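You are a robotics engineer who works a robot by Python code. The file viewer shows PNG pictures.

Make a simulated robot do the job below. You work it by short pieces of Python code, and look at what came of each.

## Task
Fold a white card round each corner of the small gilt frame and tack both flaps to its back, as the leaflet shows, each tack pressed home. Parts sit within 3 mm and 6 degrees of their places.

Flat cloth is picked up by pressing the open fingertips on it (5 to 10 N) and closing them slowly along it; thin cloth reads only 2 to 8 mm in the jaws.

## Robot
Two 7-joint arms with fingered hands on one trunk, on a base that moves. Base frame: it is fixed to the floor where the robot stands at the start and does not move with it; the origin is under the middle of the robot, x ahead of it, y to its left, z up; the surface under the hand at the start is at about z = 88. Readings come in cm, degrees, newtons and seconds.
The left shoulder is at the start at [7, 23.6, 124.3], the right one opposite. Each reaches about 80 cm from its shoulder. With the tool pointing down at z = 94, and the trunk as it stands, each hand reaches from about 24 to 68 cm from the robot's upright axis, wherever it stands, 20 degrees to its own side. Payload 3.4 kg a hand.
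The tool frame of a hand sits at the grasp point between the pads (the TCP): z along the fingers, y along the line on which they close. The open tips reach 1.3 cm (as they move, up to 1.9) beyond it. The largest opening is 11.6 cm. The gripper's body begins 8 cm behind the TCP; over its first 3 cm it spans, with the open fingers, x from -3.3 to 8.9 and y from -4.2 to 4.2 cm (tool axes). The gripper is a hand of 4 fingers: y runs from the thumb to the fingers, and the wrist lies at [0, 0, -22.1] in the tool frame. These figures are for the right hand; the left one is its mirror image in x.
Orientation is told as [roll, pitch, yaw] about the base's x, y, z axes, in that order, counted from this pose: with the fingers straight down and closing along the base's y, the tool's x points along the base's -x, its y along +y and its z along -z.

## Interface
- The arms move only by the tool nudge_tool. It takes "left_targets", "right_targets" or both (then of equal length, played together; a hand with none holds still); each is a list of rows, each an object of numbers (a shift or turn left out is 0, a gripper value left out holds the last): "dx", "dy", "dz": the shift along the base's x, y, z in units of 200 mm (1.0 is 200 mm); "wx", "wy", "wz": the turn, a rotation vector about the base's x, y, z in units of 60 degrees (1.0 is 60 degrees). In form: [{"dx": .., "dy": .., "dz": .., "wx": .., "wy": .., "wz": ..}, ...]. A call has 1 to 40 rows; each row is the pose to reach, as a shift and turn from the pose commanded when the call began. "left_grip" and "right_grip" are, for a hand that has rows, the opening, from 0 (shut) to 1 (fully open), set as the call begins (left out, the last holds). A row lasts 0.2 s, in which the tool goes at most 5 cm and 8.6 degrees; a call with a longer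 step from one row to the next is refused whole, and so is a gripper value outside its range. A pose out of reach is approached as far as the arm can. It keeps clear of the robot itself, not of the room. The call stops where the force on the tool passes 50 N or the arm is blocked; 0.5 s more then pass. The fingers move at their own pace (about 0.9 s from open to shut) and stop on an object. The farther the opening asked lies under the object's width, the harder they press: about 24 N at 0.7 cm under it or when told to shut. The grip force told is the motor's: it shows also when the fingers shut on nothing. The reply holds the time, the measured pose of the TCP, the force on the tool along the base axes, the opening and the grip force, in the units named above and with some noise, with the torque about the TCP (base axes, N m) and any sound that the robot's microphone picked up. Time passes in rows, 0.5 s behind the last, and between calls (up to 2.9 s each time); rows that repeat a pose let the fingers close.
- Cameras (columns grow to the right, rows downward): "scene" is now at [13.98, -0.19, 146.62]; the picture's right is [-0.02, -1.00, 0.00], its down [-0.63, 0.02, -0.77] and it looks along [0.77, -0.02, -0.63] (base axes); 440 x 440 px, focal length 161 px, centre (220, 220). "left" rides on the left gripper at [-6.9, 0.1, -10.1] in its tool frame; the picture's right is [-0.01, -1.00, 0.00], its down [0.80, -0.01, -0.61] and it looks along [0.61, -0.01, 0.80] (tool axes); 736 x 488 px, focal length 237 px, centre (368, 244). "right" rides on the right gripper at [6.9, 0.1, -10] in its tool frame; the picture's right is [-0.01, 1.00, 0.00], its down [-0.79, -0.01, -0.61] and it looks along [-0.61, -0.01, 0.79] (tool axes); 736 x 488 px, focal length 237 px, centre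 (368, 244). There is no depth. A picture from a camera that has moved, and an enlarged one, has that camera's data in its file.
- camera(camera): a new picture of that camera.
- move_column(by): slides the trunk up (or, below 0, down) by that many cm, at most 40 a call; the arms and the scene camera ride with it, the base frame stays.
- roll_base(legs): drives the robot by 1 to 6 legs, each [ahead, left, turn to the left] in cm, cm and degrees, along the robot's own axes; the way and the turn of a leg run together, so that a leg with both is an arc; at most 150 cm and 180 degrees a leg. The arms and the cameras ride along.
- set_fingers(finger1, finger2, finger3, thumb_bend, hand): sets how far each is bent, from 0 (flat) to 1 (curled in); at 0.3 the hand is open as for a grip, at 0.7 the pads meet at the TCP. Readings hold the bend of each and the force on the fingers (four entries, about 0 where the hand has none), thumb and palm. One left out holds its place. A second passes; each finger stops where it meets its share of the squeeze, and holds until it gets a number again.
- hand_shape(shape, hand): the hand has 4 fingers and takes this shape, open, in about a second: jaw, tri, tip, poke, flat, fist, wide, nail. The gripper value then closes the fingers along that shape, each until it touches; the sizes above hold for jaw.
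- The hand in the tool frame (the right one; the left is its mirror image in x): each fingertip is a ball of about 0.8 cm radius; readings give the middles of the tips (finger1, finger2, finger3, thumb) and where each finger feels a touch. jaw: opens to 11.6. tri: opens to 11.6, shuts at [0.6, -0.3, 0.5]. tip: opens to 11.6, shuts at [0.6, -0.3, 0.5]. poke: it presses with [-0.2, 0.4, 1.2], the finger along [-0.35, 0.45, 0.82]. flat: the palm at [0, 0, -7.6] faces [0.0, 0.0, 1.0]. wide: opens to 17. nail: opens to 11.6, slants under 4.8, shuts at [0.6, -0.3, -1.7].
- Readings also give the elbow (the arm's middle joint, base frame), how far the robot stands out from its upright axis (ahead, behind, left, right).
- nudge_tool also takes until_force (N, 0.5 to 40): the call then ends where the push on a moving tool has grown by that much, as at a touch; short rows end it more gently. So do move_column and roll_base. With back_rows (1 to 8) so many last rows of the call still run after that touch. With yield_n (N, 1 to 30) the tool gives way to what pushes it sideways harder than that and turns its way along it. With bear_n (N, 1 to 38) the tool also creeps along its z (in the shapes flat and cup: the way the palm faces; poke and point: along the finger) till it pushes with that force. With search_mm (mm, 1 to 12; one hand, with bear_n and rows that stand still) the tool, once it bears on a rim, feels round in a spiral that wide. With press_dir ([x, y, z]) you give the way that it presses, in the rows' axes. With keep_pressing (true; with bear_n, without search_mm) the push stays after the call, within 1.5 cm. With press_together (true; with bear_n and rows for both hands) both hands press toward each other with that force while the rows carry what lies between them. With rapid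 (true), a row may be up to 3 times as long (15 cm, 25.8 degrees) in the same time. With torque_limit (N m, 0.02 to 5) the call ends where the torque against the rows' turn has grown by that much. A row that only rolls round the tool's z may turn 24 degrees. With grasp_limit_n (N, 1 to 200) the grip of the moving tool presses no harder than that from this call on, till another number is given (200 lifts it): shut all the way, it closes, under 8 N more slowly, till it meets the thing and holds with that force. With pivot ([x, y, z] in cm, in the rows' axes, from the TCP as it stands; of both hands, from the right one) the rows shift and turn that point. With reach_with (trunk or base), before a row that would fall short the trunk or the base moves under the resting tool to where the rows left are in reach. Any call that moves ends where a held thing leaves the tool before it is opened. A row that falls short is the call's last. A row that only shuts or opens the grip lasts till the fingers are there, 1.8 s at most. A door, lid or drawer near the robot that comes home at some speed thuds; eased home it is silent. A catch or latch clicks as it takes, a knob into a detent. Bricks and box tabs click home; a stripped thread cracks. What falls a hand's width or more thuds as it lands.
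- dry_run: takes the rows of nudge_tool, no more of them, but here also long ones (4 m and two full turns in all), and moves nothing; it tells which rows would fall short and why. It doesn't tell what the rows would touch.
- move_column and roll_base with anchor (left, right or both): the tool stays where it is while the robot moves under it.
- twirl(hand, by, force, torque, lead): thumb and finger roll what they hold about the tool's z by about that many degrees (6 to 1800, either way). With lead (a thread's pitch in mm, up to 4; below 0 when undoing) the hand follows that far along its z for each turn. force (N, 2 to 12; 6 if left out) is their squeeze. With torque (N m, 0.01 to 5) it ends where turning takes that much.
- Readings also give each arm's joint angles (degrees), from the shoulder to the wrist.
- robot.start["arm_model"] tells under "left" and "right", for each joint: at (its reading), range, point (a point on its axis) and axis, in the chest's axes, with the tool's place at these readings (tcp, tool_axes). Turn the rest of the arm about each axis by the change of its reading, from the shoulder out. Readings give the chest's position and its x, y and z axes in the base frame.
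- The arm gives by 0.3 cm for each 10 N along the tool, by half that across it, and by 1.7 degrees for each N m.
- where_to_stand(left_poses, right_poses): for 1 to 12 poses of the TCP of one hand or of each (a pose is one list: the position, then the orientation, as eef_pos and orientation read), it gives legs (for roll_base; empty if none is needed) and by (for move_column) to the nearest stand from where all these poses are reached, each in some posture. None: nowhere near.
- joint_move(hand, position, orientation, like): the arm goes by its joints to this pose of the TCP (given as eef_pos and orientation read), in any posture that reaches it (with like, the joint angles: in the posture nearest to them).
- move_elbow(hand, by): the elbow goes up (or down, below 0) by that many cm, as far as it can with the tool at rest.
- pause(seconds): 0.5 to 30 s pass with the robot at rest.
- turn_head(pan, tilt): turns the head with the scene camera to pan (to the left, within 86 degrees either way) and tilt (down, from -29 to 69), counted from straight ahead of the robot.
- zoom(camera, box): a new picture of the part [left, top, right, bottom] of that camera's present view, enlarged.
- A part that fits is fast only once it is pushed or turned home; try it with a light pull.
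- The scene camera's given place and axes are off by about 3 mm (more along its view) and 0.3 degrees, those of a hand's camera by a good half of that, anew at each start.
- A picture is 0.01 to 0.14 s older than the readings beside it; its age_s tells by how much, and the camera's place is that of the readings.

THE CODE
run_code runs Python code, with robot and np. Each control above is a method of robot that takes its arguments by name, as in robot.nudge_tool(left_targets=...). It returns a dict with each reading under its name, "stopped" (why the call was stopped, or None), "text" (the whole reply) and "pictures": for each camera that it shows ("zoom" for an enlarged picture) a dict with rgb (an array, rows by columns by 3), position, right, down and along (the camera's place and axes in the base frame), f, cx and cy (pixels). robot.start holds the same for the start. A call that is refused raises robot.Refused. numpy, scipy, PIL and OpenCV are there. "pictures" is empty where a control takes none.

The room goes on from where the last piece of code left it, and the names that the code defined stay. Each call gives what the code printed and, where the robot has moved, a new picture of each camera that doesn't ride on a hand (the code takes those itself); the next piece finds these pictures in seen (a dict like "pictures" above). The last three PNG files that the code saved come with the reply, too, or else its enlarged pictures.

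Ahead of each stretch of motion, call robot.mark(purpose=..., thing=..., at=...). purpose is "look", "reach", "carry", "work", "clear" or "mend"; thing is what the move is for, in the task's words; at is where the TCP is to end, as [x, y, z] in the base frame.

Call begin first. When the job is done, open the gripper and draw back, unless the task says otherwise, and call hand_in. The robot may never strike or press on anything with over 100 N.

Request:
begin()

```text
The code runs in /workdir/runs/start0.
clock: 0.0
left_eef_pos: [36.22, 19.67, 120.52]
left_orientation: [0.1, 0.1, 0.1]
left_wrist_force: [0.6, -1.4, -0.4]
left_torque: [-0.01, -0.03, -0.02]
left_gripper_width: 11.58
left_finger_force: 0.0
left_shape: jaw
left_bend: [0.3, 0.3, 0.3, 0.3]
left_finger forces: [0.1, 0.0, 0.1, 0.1, 0.0, 0.0]
left_fingertips: [[-1.92, 6.57, 0.51], [1.89, 6.62, 0.47], [1.87, -6.63, 0.5], [-1.88, -6.69, 0.54]]
left_joint angles: [100.7, 54.3, -65.5, 118.7, -66.9, 115.2, -18.9]
left_elbow: [24.49, 44.41, 128.99]
right_eef_pos: [51.93, -18.7, 116.47]
right_orientation: [0.0, 0.1, 0.0]
right_wrist_force: [-0.1, -0.3, 0.0]
right_torque: [-0.01, -0.02, 0.01]
right_gripper_width: 11.56
right_finger_force: 0.2
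right_shape: jaw
right_bend: [0.3, 0.3, 0.3, 0.3]
right_finger forces: [0.1, 0.0, 0.0, 0.1, 0.0, 0.0]
right_fingertips: [[1.91, 6.56, 0.54], [-1.96, 6.56, 0.46], [-1.89, -6.58, 0.51], [1.93, -6.57, 0.5]]
right_joint angles: [92.1, 35.5, -67.1, 83.2, -91.2, 114.2, 137.8]
right_elbow: [30.87, -37.26, 126.42]
trunk travel left (down, up): [-75.0, 19.0]
robot x, y, heading: [0.06, -0.1, -0.1]
stands out: [56.9, 26.3, 51.4, 44.8]
chest position: [0.25, 0.02, 124.48]
chest axes: [[1.0, 0.0, -0.0029], [0.0, 1.0, -0.0002], [0.0029, 0.0002, 1.0]]
head pan, tilt: [-1.4, 39.1]
at 0 s; pictures: scene
```

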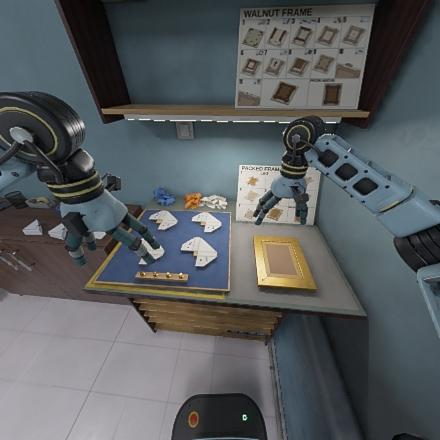

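```python
from PIL import Image
import cv2
def save(p,name,scale=1):
    im=Image.fromarray(p['rgb'])
    if scale!=1: im=im.resize((int(im.width*scale),int(im.height*scale)),Image.LANCZOS)
    im.save(name)
z=robot.zoom(camera='scene',box=[230,155,330,235]);print(z['text']); save(z['pictures']['zoom'],'a.png')
z=robot.zoom(camera='scene',box=[110,195,240,305]); save(z['pictures']['zoom'],'b.png')
z=robot.zoom(camera='scene',box=[235,220,335,305]); save(z['pictures']['zoom'],'c.png')
print(z['pictures']['zoom']['rgb'].shape)
print(robot.start.keys())
print(robot.start['arm_model'])
```

```text
4.40 times; it has an f, cx and cy of its own
(440, 440, 3)
dict_keys(['stopped', 'text', 'clock', 'left_eef_pos', 'left_orientation', 'left_wrist_force', 'left_torque', 'left_gripper_width', 'left_finger_force', 'left_shape', 'left_bend', 'left_finger forces', 'left_fingertips', 'left_joint angles', 'left_elbow', 'right_eef_pos', 'right_orientation', 'right_wrist_force', 'right_torque', 'right_gripper_width', 'right_finger_force', 'right_shape', 'right_bend', 'right_finger forces', 'right_fingertips', 'right_joint angles', 'right_elbow', 'trunk travel left (down, up)', 'robot x, y, heading', 'stands out', 'chest position', 'chest axes', 'head pan, tilt', 'pictures', 'arm_model'])
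{'left': {'at': [100.67, 54.29, -65.47, 118.75, -66.88, 115.16, -18.9], 'range': [[-66.0, 170.0], [-23.0, 147.0], [-147.0, 147.0], [2.0, 144.0], [-164.0, 164.0], [-115.0, 115.0], [-172.0, 172.0]], 'point': [[6.64, 16.9, 0.03], [6.64, 23.59, 0.03], [11.35, 30.25, 0.93], [24.18, 44.27, 4.61], [29.35, 37.26, 9.78], [35.37, 19.6, 18.58], [35.4, 19.6, 13.08]], 'axis': [[0.0, -1.0, -0.0002], [-0.188, -0.0002, 0.9822], [-0.5732, -0.812, -0.1099], [0.5022, -0.2422, -0.8302], [-0.292, 0.8561, -0.4264], [0.9458, 0.3248, 0.0044], [-0.0046, -0.0002, 1.0]], 'slides': [False, False, False, False, False, False, False], 'tcp': [35.48, 19.6, -3.57], 'tool_axes': [[-1.0, -0.0009, -0.0046], [-0.0009, 1.0, 0.0002], [0.0046, 0.0002, -1.0]]}, 'right': {'at': [92.13, 35.53, -67.05, 83.22, -91.23, 114.15, 137.77], 'range': [[-66.0, 170.0], [-23.0, 147.0], [-147.0, 147.0], [2.0, 144.0], [-164.0, 164.0], [-115.0, 115.0], [-172.0, 172.0]], 'point': [[6.64, -16.94, 0.03], [6.64, -23.63, 0.02], [13.32, -28.4, 0.29], [30.37, -37.38, 2.09], [38.45, -32.72, 6.05], [51.07, -18.78, 14.56], [51.09, -18.78, 9.06]], 'axis': [[0.0, -1.0, -0.0002], [0.0401, 0.0002, -0.9992], [0.8132, -0.5811, 0.0325], [-0.2633, -0.3175, 0.911], [0.6114, 0.6755, 0.4122], [-0.7404, 0.6721, -0.0033], [0.0046, 0.0002, -1.0]], 'slides': [False, False, False, False, False, False, False], 'tcp': [51.17, -18.78, -7.59], 'tool_axes': [[-1.0, 0.0, -0.0046], [0.0, 1.0, 0.0002], [0.0046, 0.0002, -1.0]]}}
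at 0 s; pictures: a.png, b.png, c.png
```

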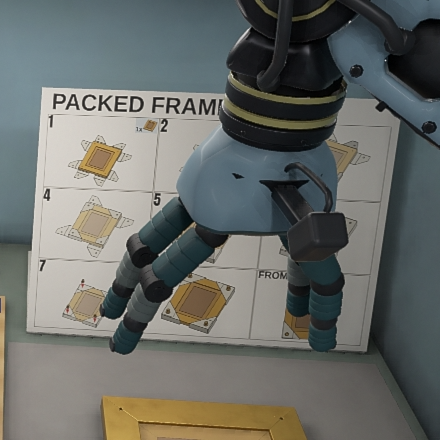

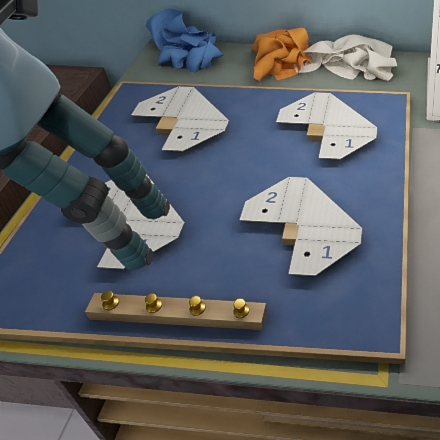

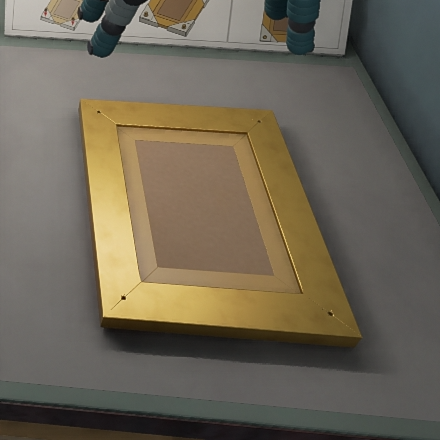

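```python
L=robot.camera(camera='left'); print(L['text']); save(L['pictures']['left'],'a.png',1.5)
R=robot.camera(camera='right'); save(R['pictures']['right'],'b.png',1.5)
for k,v in R['pictures']['right'].items():
    if k!='rgb': print(k,v)
for k,v in L['pictures']['left'].items():
    if k!='rgb': print(k,v)
for k,v in robot.start['pictures']['scene'].items():
    if k!='rgb': print(k,v)
save(robot.start['pictures']['scene'],'c.png',2)
```

```text
taken
position [ 45.06 -18.7  126.59]
right [ 0.0092  1.     -0.0015]
down [ 0.7955 -0.0064  0.6059]
along [ 0.6058 -0.0067 -0.7956]
f 236.8
cx 368.0
cy 244.0
age_s 0.028
position [ 42.94  19.74 130.55]
right [ 1.03e-02 -1.00e+00  1.00e-04]
down [-0.7944 -0.0081  0.6074]
along [-0.6074 -0.0063 -0.7944]
f 236.8
cx 368.0
cy 244.0
age_s 0.018
position [ 13.98  -0.19 146.62]
right [-2.460e-02 -9.997e-01  3.000e-04]
down [-0.6321  0.0154 -0.7747]
along [ 0.7745 -0.0192 -0.6323]
f 160.8
cx 220.0
cy 220.0
age_s 0.024
at 0 s; pictures: a.png, b.png, c.png
```

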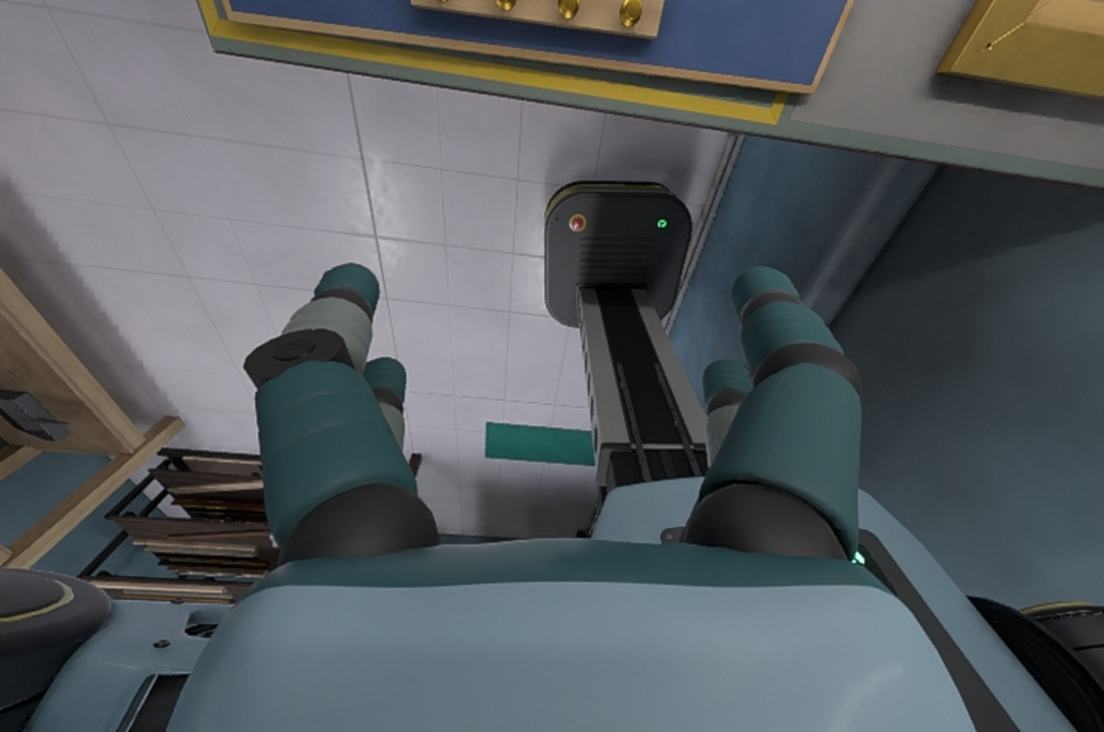

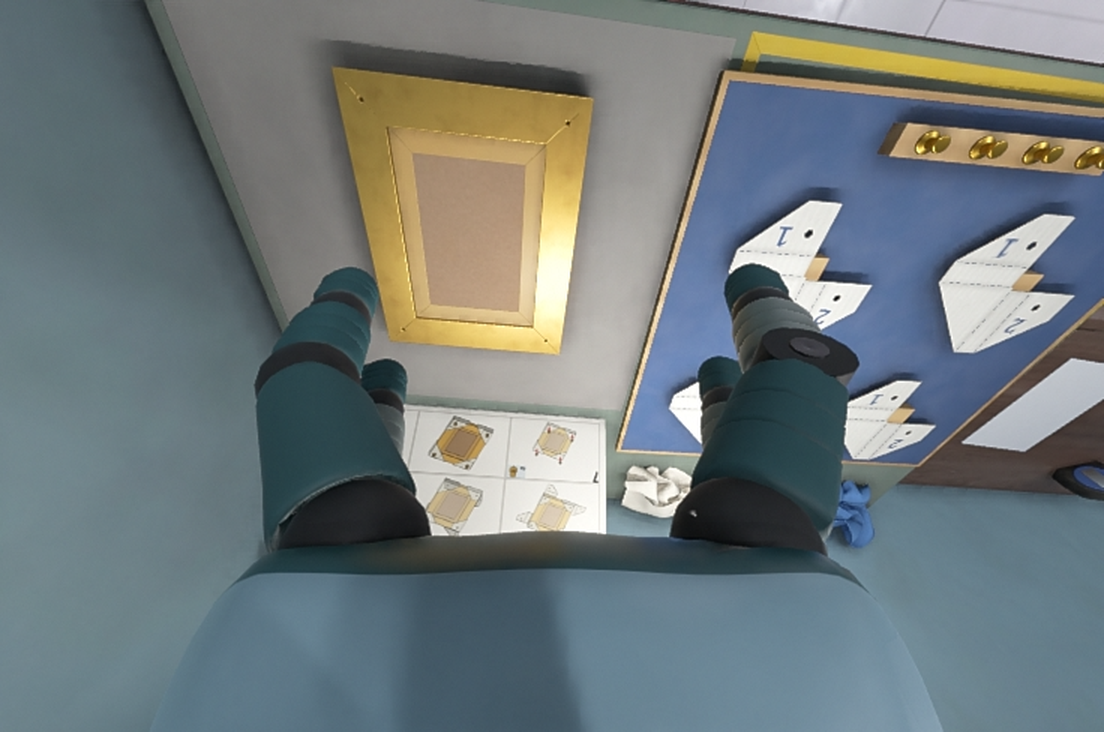

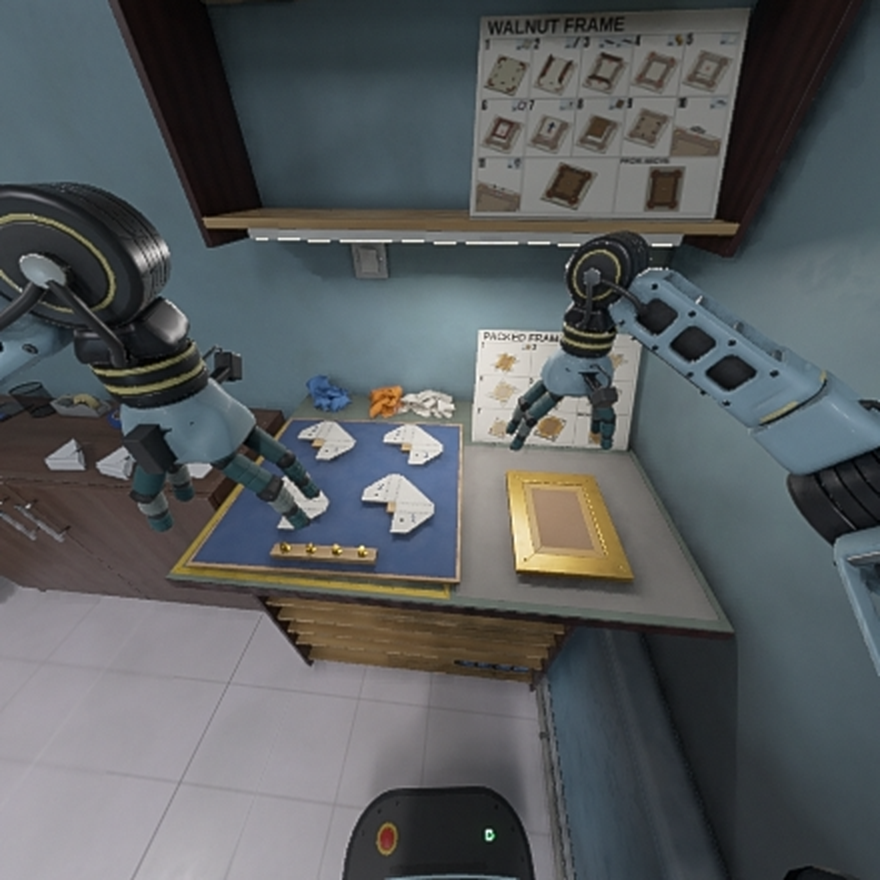

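```python
z=robot.zoom(camera='right',box=[265,265,415,365]);print(z['text']); 
im=Image.fromarray(z['pictures']['zoom']['rgb']).rotate(180); print(im.size); im.resize((im.width*3//2,im.height*3//2),Image.LANCZOS).save('a.png')
z=robot.zoom(camera='scene',box=[236,166,276,226]); save(z['pictures']['zoom'],'b.png',2)
z=robot.zoom(camera='scene',box=[266,166,326,226]); save(z['pictures']['zoom'],'c.png',2)
```

```text
4.88 times; it has an f, cx and cy of its own
(736, 488)
at 0 s; pictures: a.png, b.png, c.png
```

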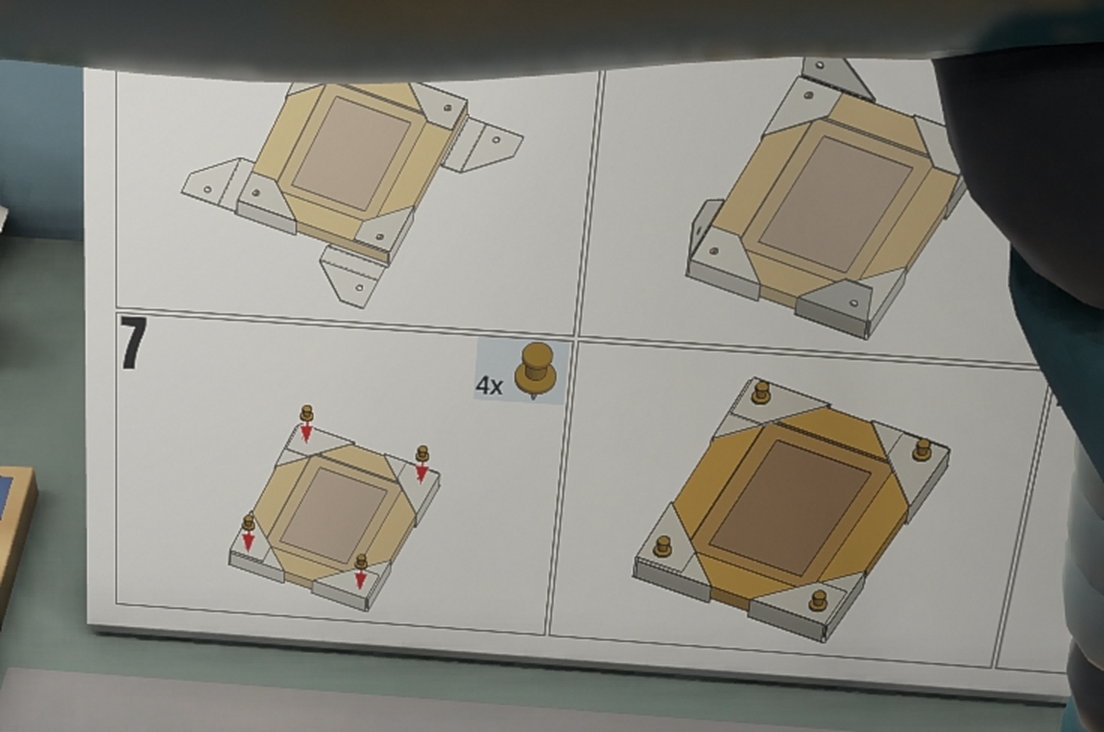

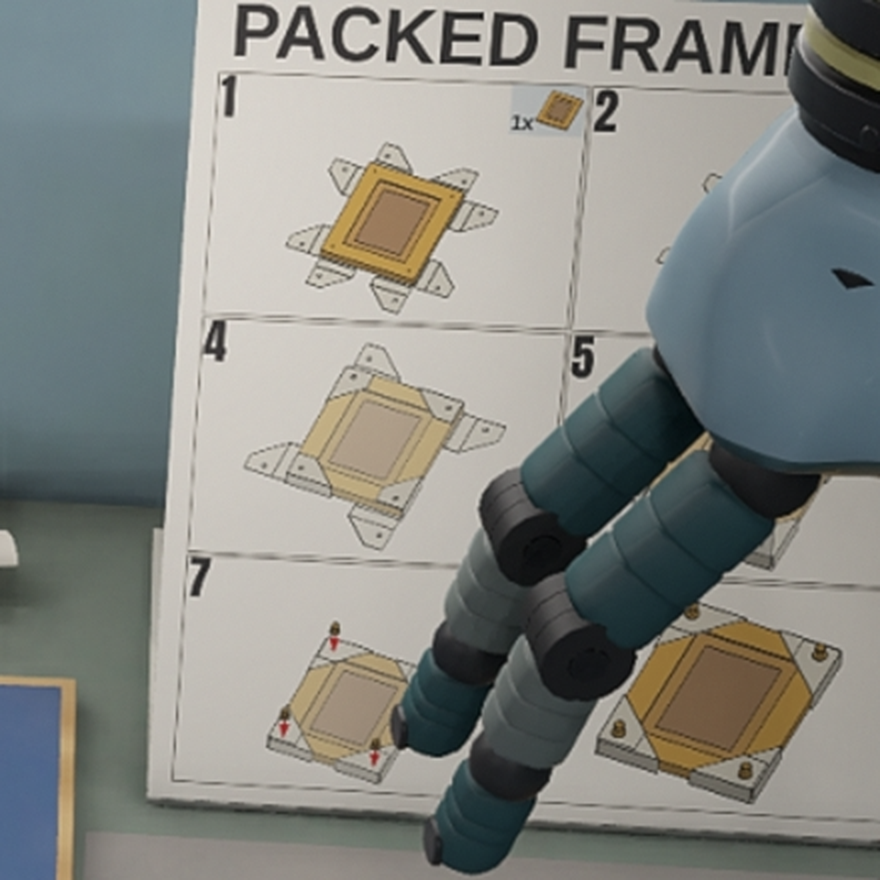

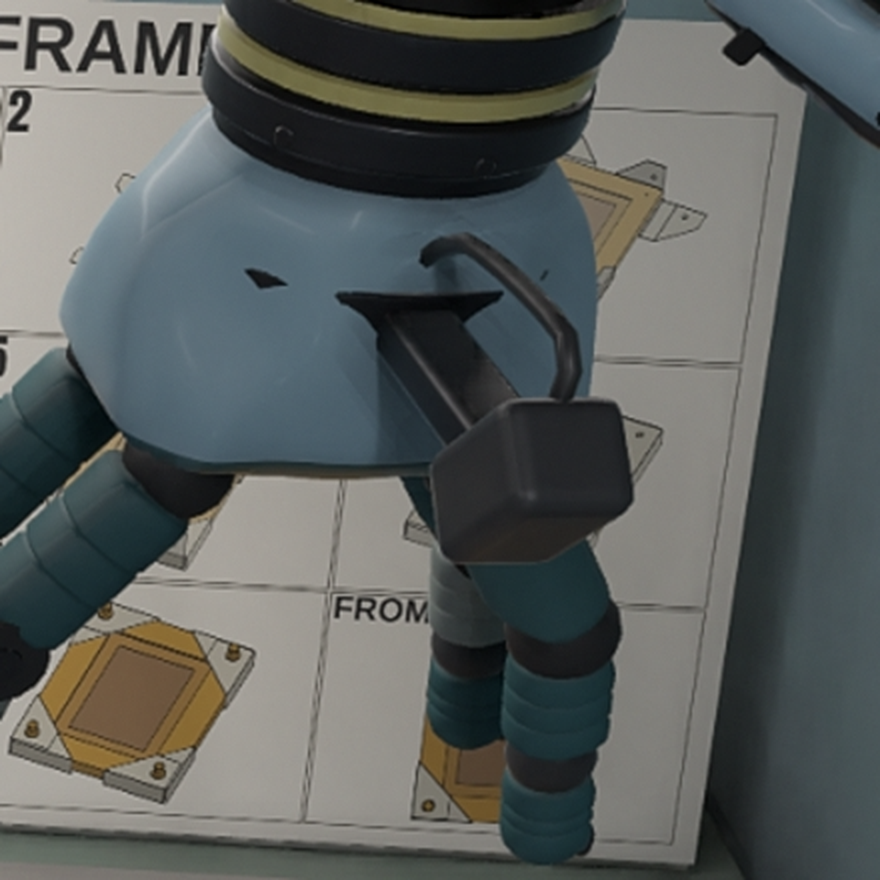

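```python
def Z(cam,box):
    return robot.zoom(camera=cam,box=box)['pictures']['zoom']
zf=Z('right',[180,20,520,245]); save(zf,'a.png',1.5)
zc=Z('right',[470,110,650,230]); save(zc,'b.png',1.5)
zc2=Z('right',[600,125,736,245]); save(zc2,'c.png',1.5)
for z in (zf,zc,zc2): print(z['rgb'].shape,z['f'],z['cx'],z['cy'])
```

```text
(488, 736, 3) 512.5 407.0 485.4
(488, 736, 3) 962.9 -412.8 544.9
(488, 736, 3) 962.9 -760.5 483.9
at 0 s; pictures: a.png, b.png, c.png
```

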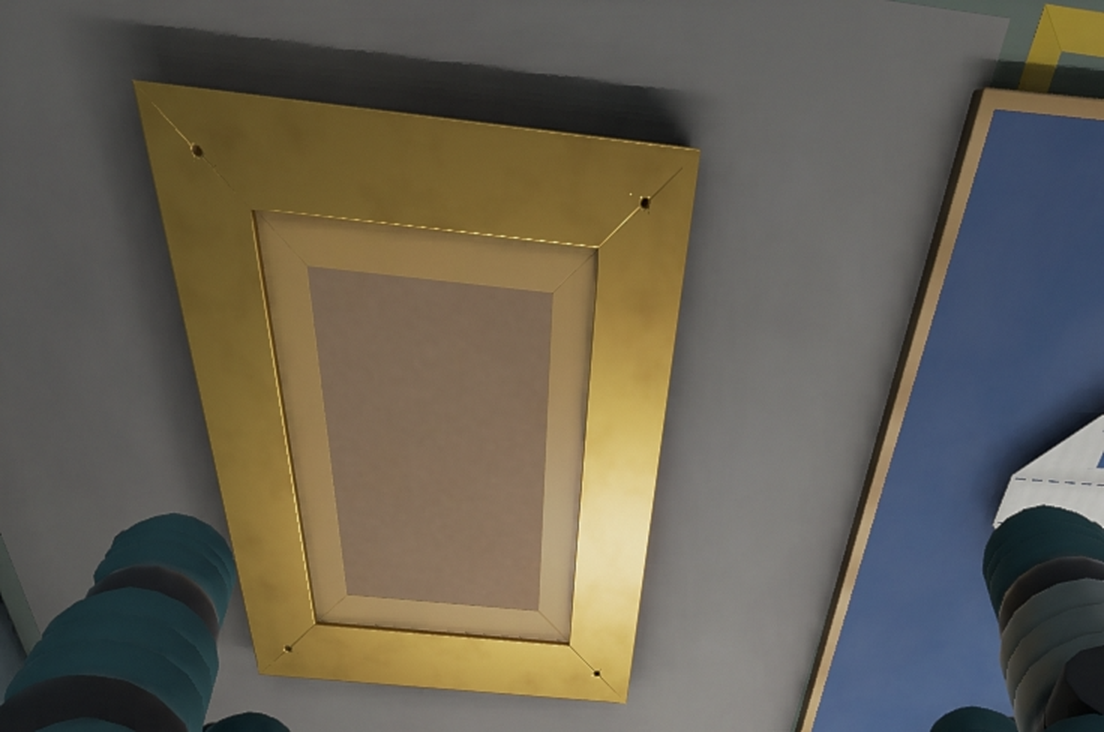

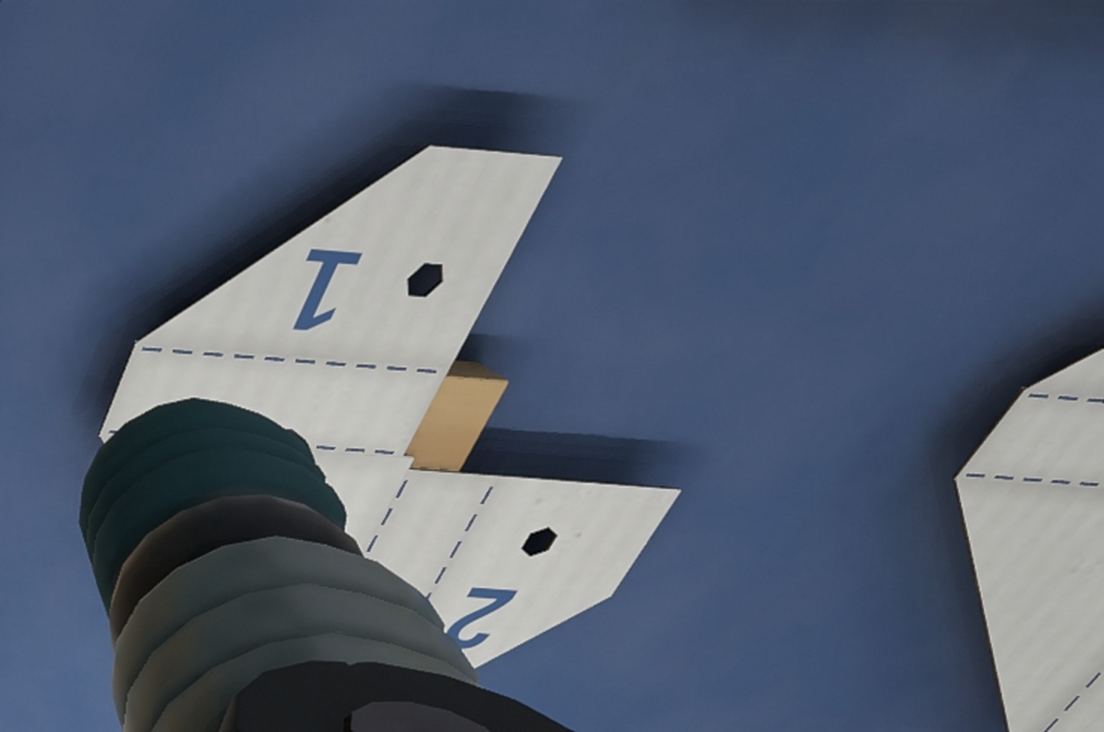

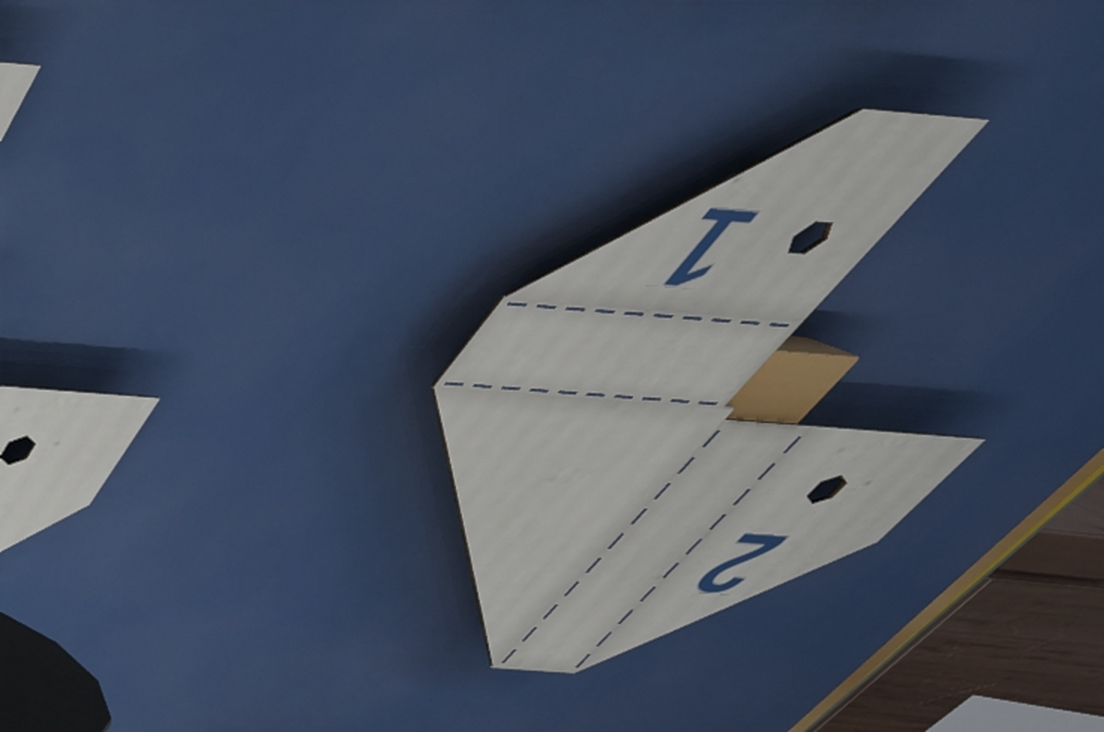

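```python
np.set_printoptions(precision=2,suppress=True,linewidth=160)
def ray(p,u,v):
    d=np.array(p['along'])+np.array(p['right'])*(u-p['cx'])/p['f']+np.array(p['down'])*(v-p['cy'])/p['f']
    return np.array(p['position'],float),d/np.linalg.norm(d)
def onz(p,u,v,z):
    o,d=ray(p,u,v); return o+d*(z-o[2])/d[2]
def proj(p,X):
    d=np.array(X,float)-np.array(p['position'])
    zz=d@np.array(p['along'])
    return np.stack([p['cx']+p['f']*(d@np.array(p['right']))/zz,p['cy']+p['f']*(d@np.array(p['down']))/zz],-1)
def tri(*obs):
    A=np.zeros((3,3));b=np.zeros(3);rs=[]
    for p,u,v in obs:
        o,d=ray(p,u,v);M=np.eye(3)-np.outer(d,d);A+=M;b+=M@o;rs.append((o,M))
    X=np.linalg.solve(A,b)
    return X,np.array([np.linalg.norm(M@(X-o)) for o,M in rs])
def ortho(p,z,x0,x1,y0,y1,s=20,grid=True):
    # top-down: up=+x, left=+y
    xs=np.arange(x1,x0,-1/s); ys=np.arange(y1,y0,-1/s)
    X,Y=np.meshgrid(xs,ys,indexing='ij')
    uv=proj(p,np.stack([X,Y,np.full_like(X,z)],-1)).astype(np.float32)
    im=cv2.remap(p['rgb'],uv[...,0]-0.5*0,uv[...,1]-0.5*0,cv2.INTER_CUBIC)
    return im
sf=Z('scene',[245,225,325,305]); save(sf,'a.png',2)
sc=Z('scene',[160,220,234,294]); save(sc,'b.png',2)
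st=Z('scene',[125,235,199,309]); save(st,'c.png',2)
for z in (sf,sc,st): print(z['f'],z['cx'],z['cy'])
```

```text
884.3 -137.5 -27.5
956.0 356.8 0.0
956.0 564.9 -89.2
at 0 s; pictures: a.png, b.png, c.png
```

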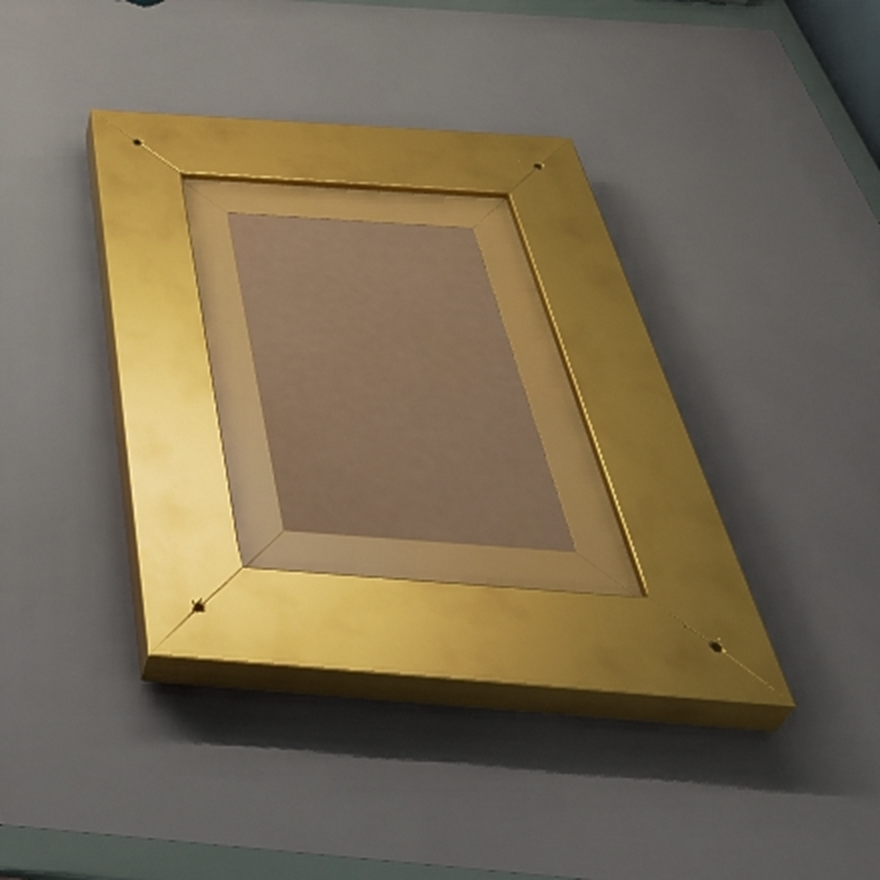

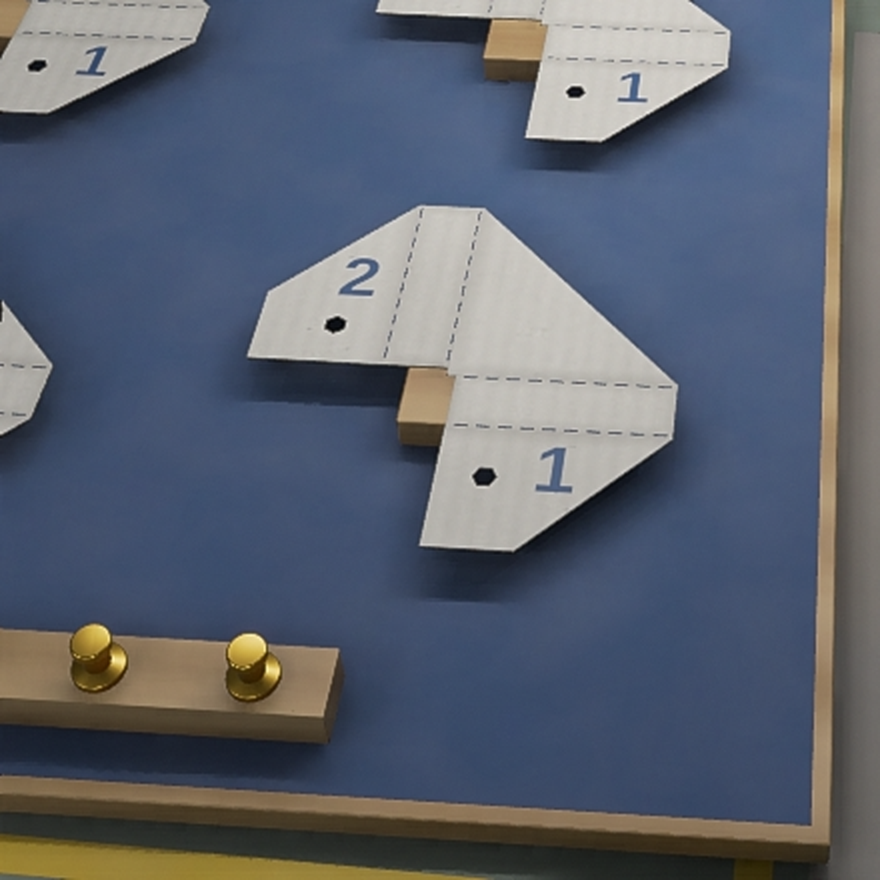

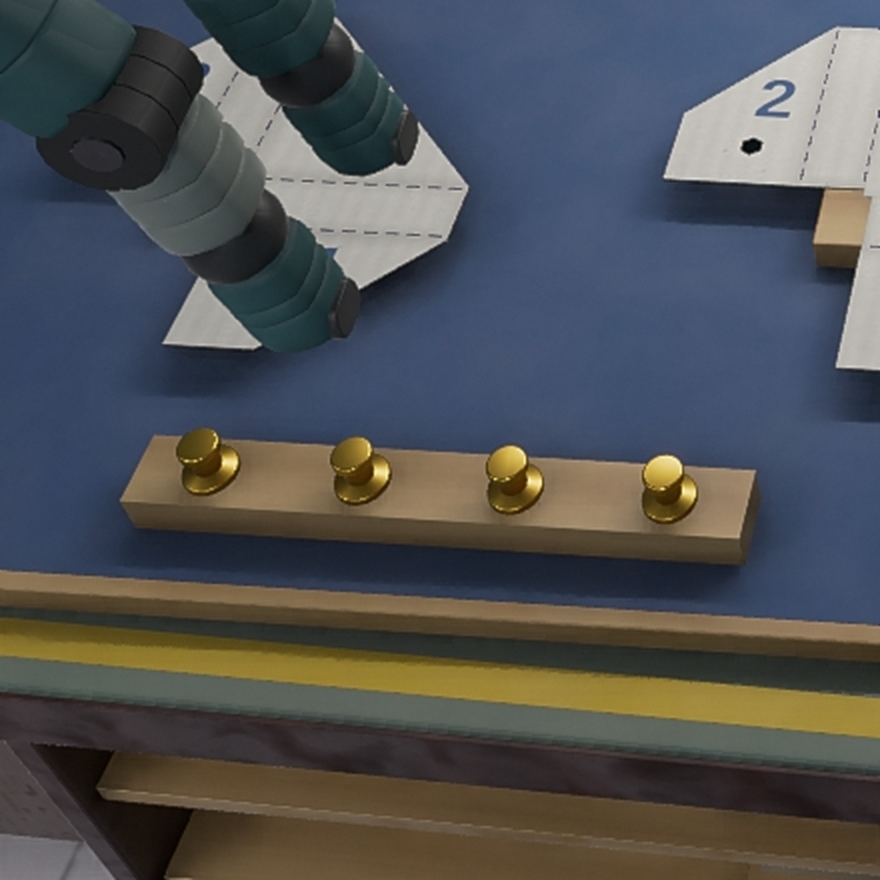

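```python
def T2(a,b,pa=None,pb=None,sa=2,sb=1.5):
    return tri((pa,a[0]/sa,a[1]/sa),(pb,b[0]/sb,b[1]/sb))
fr={'NL':((148,655),(700,150)),'NR':((796,706),(134,80)),'FL':((92,110),(626,703)),'FR':((572,139),(259,674)),
'hNL':((198,606),(644,203)),'hNR':((716,647),(197,151)),'hFL':((137,142),(597,674)),'hFR':((538,166),(288,649)),
'iNL':((243,567),(599,247)),'iNR':((648,597),(253,210)),'iFL':((180,172),(570,645)),'iFR':((510,193),(315,624)),
'bNL':((283,530),(553,293)),'bNR':((576,551),(307,267)),'bFL':((228,212),(539,610)),'bFR':((473,228),(347,595))}
F={}
for k,(a,b) in fr.items():
    F[k],e=T2(a,b,sf,zf); print(k,F[k],e)
cd={'f1tipL':((420,546),(563,157)),'f1tipR':((514,551),(431,146)),'h1':((484,477),(425,280)),'h2':((335,325),(539,542)),'f2tipN':((247,357),(681,490)),'f2tipF':((268,291),(612,597)),
'w1o':((673,439),(135,342)),'w1i':((678,385),(99,436)),'notch':((455,376),(413,457)),'blk':((398,421),(509,379))}
C={}
for k,(a,b) in cd.items():
    C[k],e=T2(a,b,sc,zc); print(k,C[k],e)
print('board corner',T2((830,843),(983,88),sc,zf))
print('mat corner')
print(np.linalg.norm(F['NL']-F['NR']),np.linalg.norm(F['FL']-F['FR']),np.linalg.norm(F['NL']-F['FL']),np.linalg.norm(F['NR']-F['FR']))
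```

```text
NL [ 45.26 -15.39  89.44] [0.11 0.11]
NR [ 42.98 -36.7   89.21] [0.2 0.2]
FL [ 70.73 -18.13  90.41] [0.06 0.06]
FR [ 69.01 -39.32  89.74] [0.22 0.22]
hNL [ 46.94 -17.51  89.56] [0.08 0.08]
hNR [ 45.12 -35.    89.25] [0.17 0.17]
hFL [ 68.79 -19.78  90.31] [0.07 0.07]
hFR [ 67.25 -37.09  89.92] [0.19 0.19]
iNL [ 48.37 -19.37  89.66] [0.14 0.14]
iNR [ 47.02 -33.39  89.31] [0.21 0.21]
iFL [ 66.79 -21.21  90.45] [0.07 0.07]
iFR [ 65.57 -35.15  90.07] [0.22 0.22]
bNL [ 50.07 -21.37  89.22] [0.13 0.13]
bNR [ 49.05 -31.77  89.03] [0.17 0.17]
bFL [ 64.81 -22.84  90.08] [0.12 0.12]
bFR [ 64.15 -33.23  89.48] [0.19 0.19]
f1tipL [53.55  8.99 90.11] [0.01 0.01]
f1tipR [53.25  5.73 90.16] [0.01 0.01]
h1 [56.37  6.96 90.12] [0.02 0.02]
h2 [63.56 13.18 90.14] [0.07 0.07]
f2tipN [62.07 16.32 90.11] [0.08 0.08]
f2tipF [65.28 16.01 90.23] [0.09 0.09]
w1o [57.79  0.19 90.25] [0.01 0.01]
w1i [60.26 -0.01 90.29] [0. 0.]
notch [60.83  8.35 90.41] [0.03 0.03]
blk [58.96 10.29 90.05] [0.06 0.06]
board corner (array([43.52, -4.55, 88.45]), array([0.02, 0.02]))
mat corner
21.436255063173668 21.269940780493584 25.637981003149452 26.168019563172752
at 0 s; pictures: none, as the robot has not moved
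```

```python
S0=robot.camera(camera='scene')['pictures']['scene']
sw=Z('scene',[75,150,375,450])
def mosaic(z,x0,x1,y0,y1,s,tiles):
    out=None
    xs=np.arange(x1,x0,-1/s); ys=np.arange(y1,y0,-1/s)
    X,Y=np.meshgrid(xs,ys,indexing='ij'); P=np.stack([X,Y,np.full_like(X,z)],-1)
    out=np.zeros(X.shape+(3,),np.uint8)
    for p in tiles:
        uv=proj(p,P).astype(np.float32); h,w=p['rgb'].shape[:2]
        m=(uv[...,0]>1)&(uv[...,0]<w-2)&(uv[...,1]>1)&(uv[...,1]<h-2)&(((P-np.array(p['position']))@np.array(p['along']))>0)
        im=cv2.remap(p['rgb'],uv[...,0]-0.5,uv[...,1]-0.5,cv2.INTER_CUBIC); out[m]=im[m]
    return out
def gridim(im,x0,x1,y0,y1,s,step=5,col=(255,60,60)):
    im=im.copy()
    for x in np.arange(np.ceil(x0/step)*step,x1,step):
        r=int(round((x1-x)*s)); im[r,::4]=col; cv2.putText(im,'%g'%x,(2,r-2),0,0.4,(255,255,0),1)
    for y in np.arange(np.ceil(y0/step)*step,y1,step):
        c=int(round((y1-y)*s))
        if c<im.shape[1]: im[::4,c]=col; cv2.putText(im,'%g'%y,(c+2,12),0,0.4,(255,255,0),1)
    return im
tiles=[Z('scene',[x,y,x+100,y+100]) for x in (75,170,265) for y in (150,235)]
im=mosaic(88,30,100,-62,50,11,tiles); Image.fromarray(gridim(im,30,100,-62,50,11)).save('a.png')
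z=Z('scene',[238,170,266,190]); save(z,'b.png',2)
z=Z('scene',[0,180,110,260]); save(z,'c.png',2)
```

```text
Traceback (most recent call last):
  File "code7", line 3, in <module>
    sw=Z('scene',[75,150,375,450])
  File "code4", line 3, in Z
    return robot.zoom(camera=cam,box=box)['pictures']['zoom']
           ~~~~~~~~~~^^^^^^^^^^^^^^^^^^^^
Refused: 450 is not a number from 0 to 440
at 0 s; pictures: none, as the robot has not moved
```

```python
def mosaic(z,x0,x1,y0,y1,s,tiles):
    xs=np.arange(x1,x0,-1/s); ys=np.arange(y1,y0,-1/s)
    X,Y=np.meshgrid(xs,ys,indexing='ij'); P=np.stack([X,Y,np.full_like(X,z)],-1)
    out=np.zeros(X.shape+(3,),np.uint8)
    for p in tiles:
        uv=proj(p,P).astype(np.float32); h,w=p['rgb'].shape[:2]
        m=(uv[...,0]>1)&(uv[...,0]<w-2)&(uv[...,1]>1)&(uv[...,1]<h-2)&(((P-np.array(p['position']))@np.array(p['along']))>0)
        im=cv2.remap(p['rgb'],uv[...,0]-0.5,uv[...,1]-0.5,cv2.INTER_CUBIC); out[m]=im[m]
    return out
def gridim(im,x0,x1,y0,y1,s,step=5,col=(255,60,60)):
    im=im.copy()
    for x in np.arange(np.ceil(x0/step)*step,x1,step):
        r=int(round((x1-x)*s))
        if r<im.shape[0]: im[r,::4]=col; cv2.putText(im,'%g'%x,(2,r-2),0,0.4,(255,255,0),1)
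    for y in np.arange(np.ceil(y0/step)*step,y1,step):
        c=int(round((y1-y)*s))
        if c<im.shape[1]: im[::4,c]=col; cv2.putText(im,'%g'%y,(c+2,12),0,0.4,(255,255,0),1)
    return im
tiles=[Z('scene',[x,y,x+100,y+100]) for x in (75,170,265) for y in (150,235)]
im=mosaic(88,30,100,-62,50,11,tiles); Image.fromarray(gridim(im,30,100,-62,50,11)).save('a.png')
z=Z('scene',[238,170,266,190]); save(z,'b.png',2)
z=Z('scene',[0,180,110,260]); save(z,'c.png',2)
```

```text
at 0 s; pictures: a.png, b.png, c.png
```

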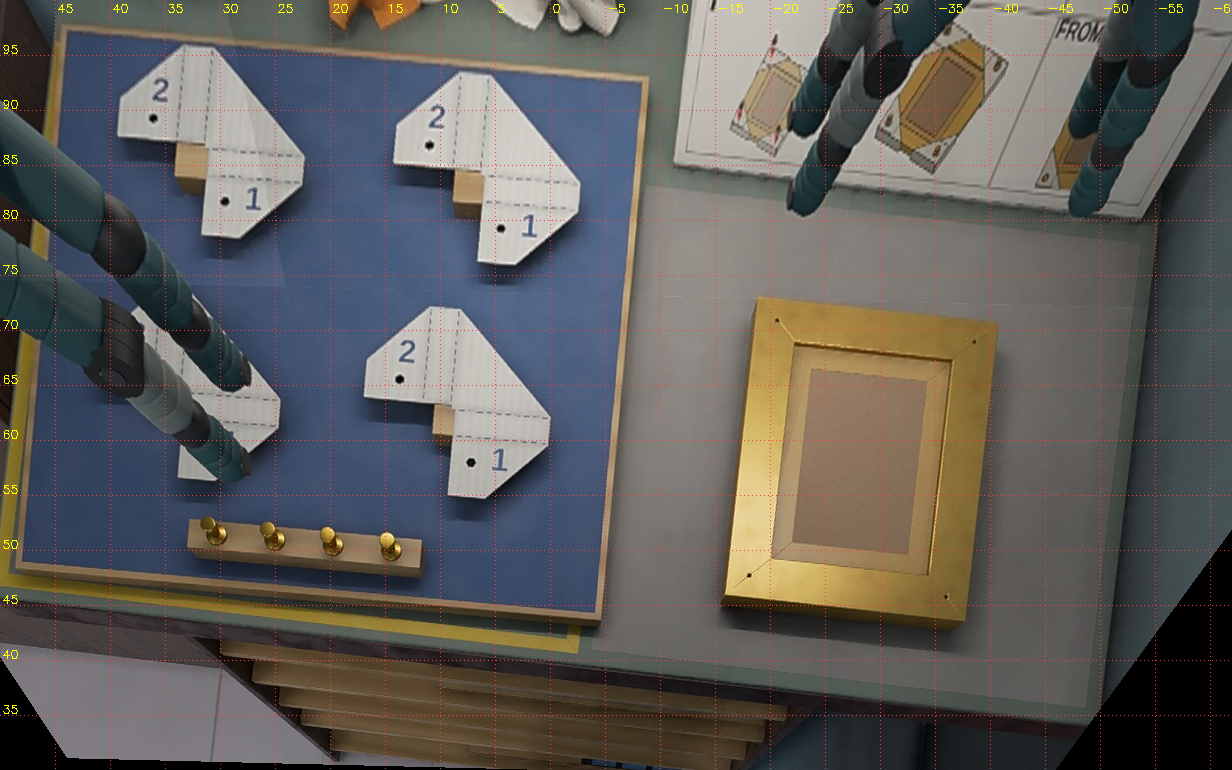

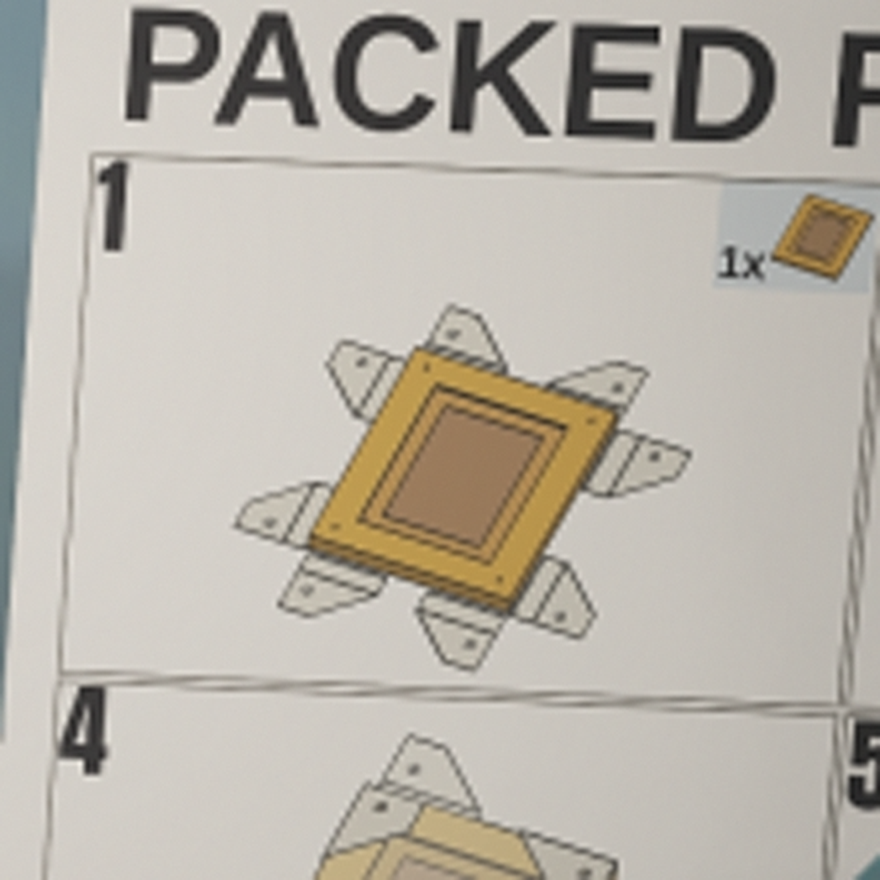

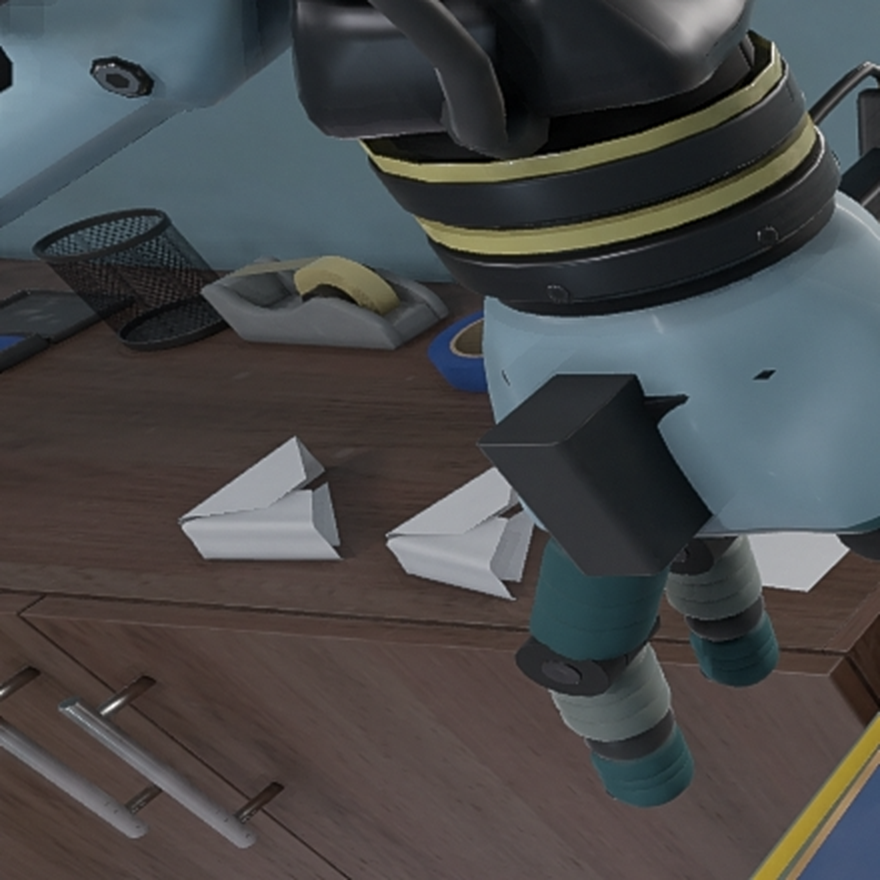

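```python
Lp=robot.camera(camera='left')['pictures']['left']; Rp=robot.camera(camera='right')['pictures']['right']
for p in (S0,Lp,Rp): print(proj(p,[[45.2,-15.4,89.5],[41,-4,88],[43.5,-4.5,88.4]]))
a1=Z('scene',[215,250,289,324]); save(a1,'a.png',2.4)
a2=Z('left',[555,0,736,120]); save(a2,'b.png',1.8)
a3=Z('right',[370,0,520,100]); save(a3,'c.png',1.8)
```

```text
[[258.27 284.44]
 [228.66 298.3 ]
 [229.59 290.98]]
[[632.65  44.94]
 [527.86  81.47]
 [540.4   60.16]]
[[394.88  64.77]
 [491.86  19.3 ]
 [482.94  46.52]]
at 0 s; pictures: a.png, b.png, c.png
```

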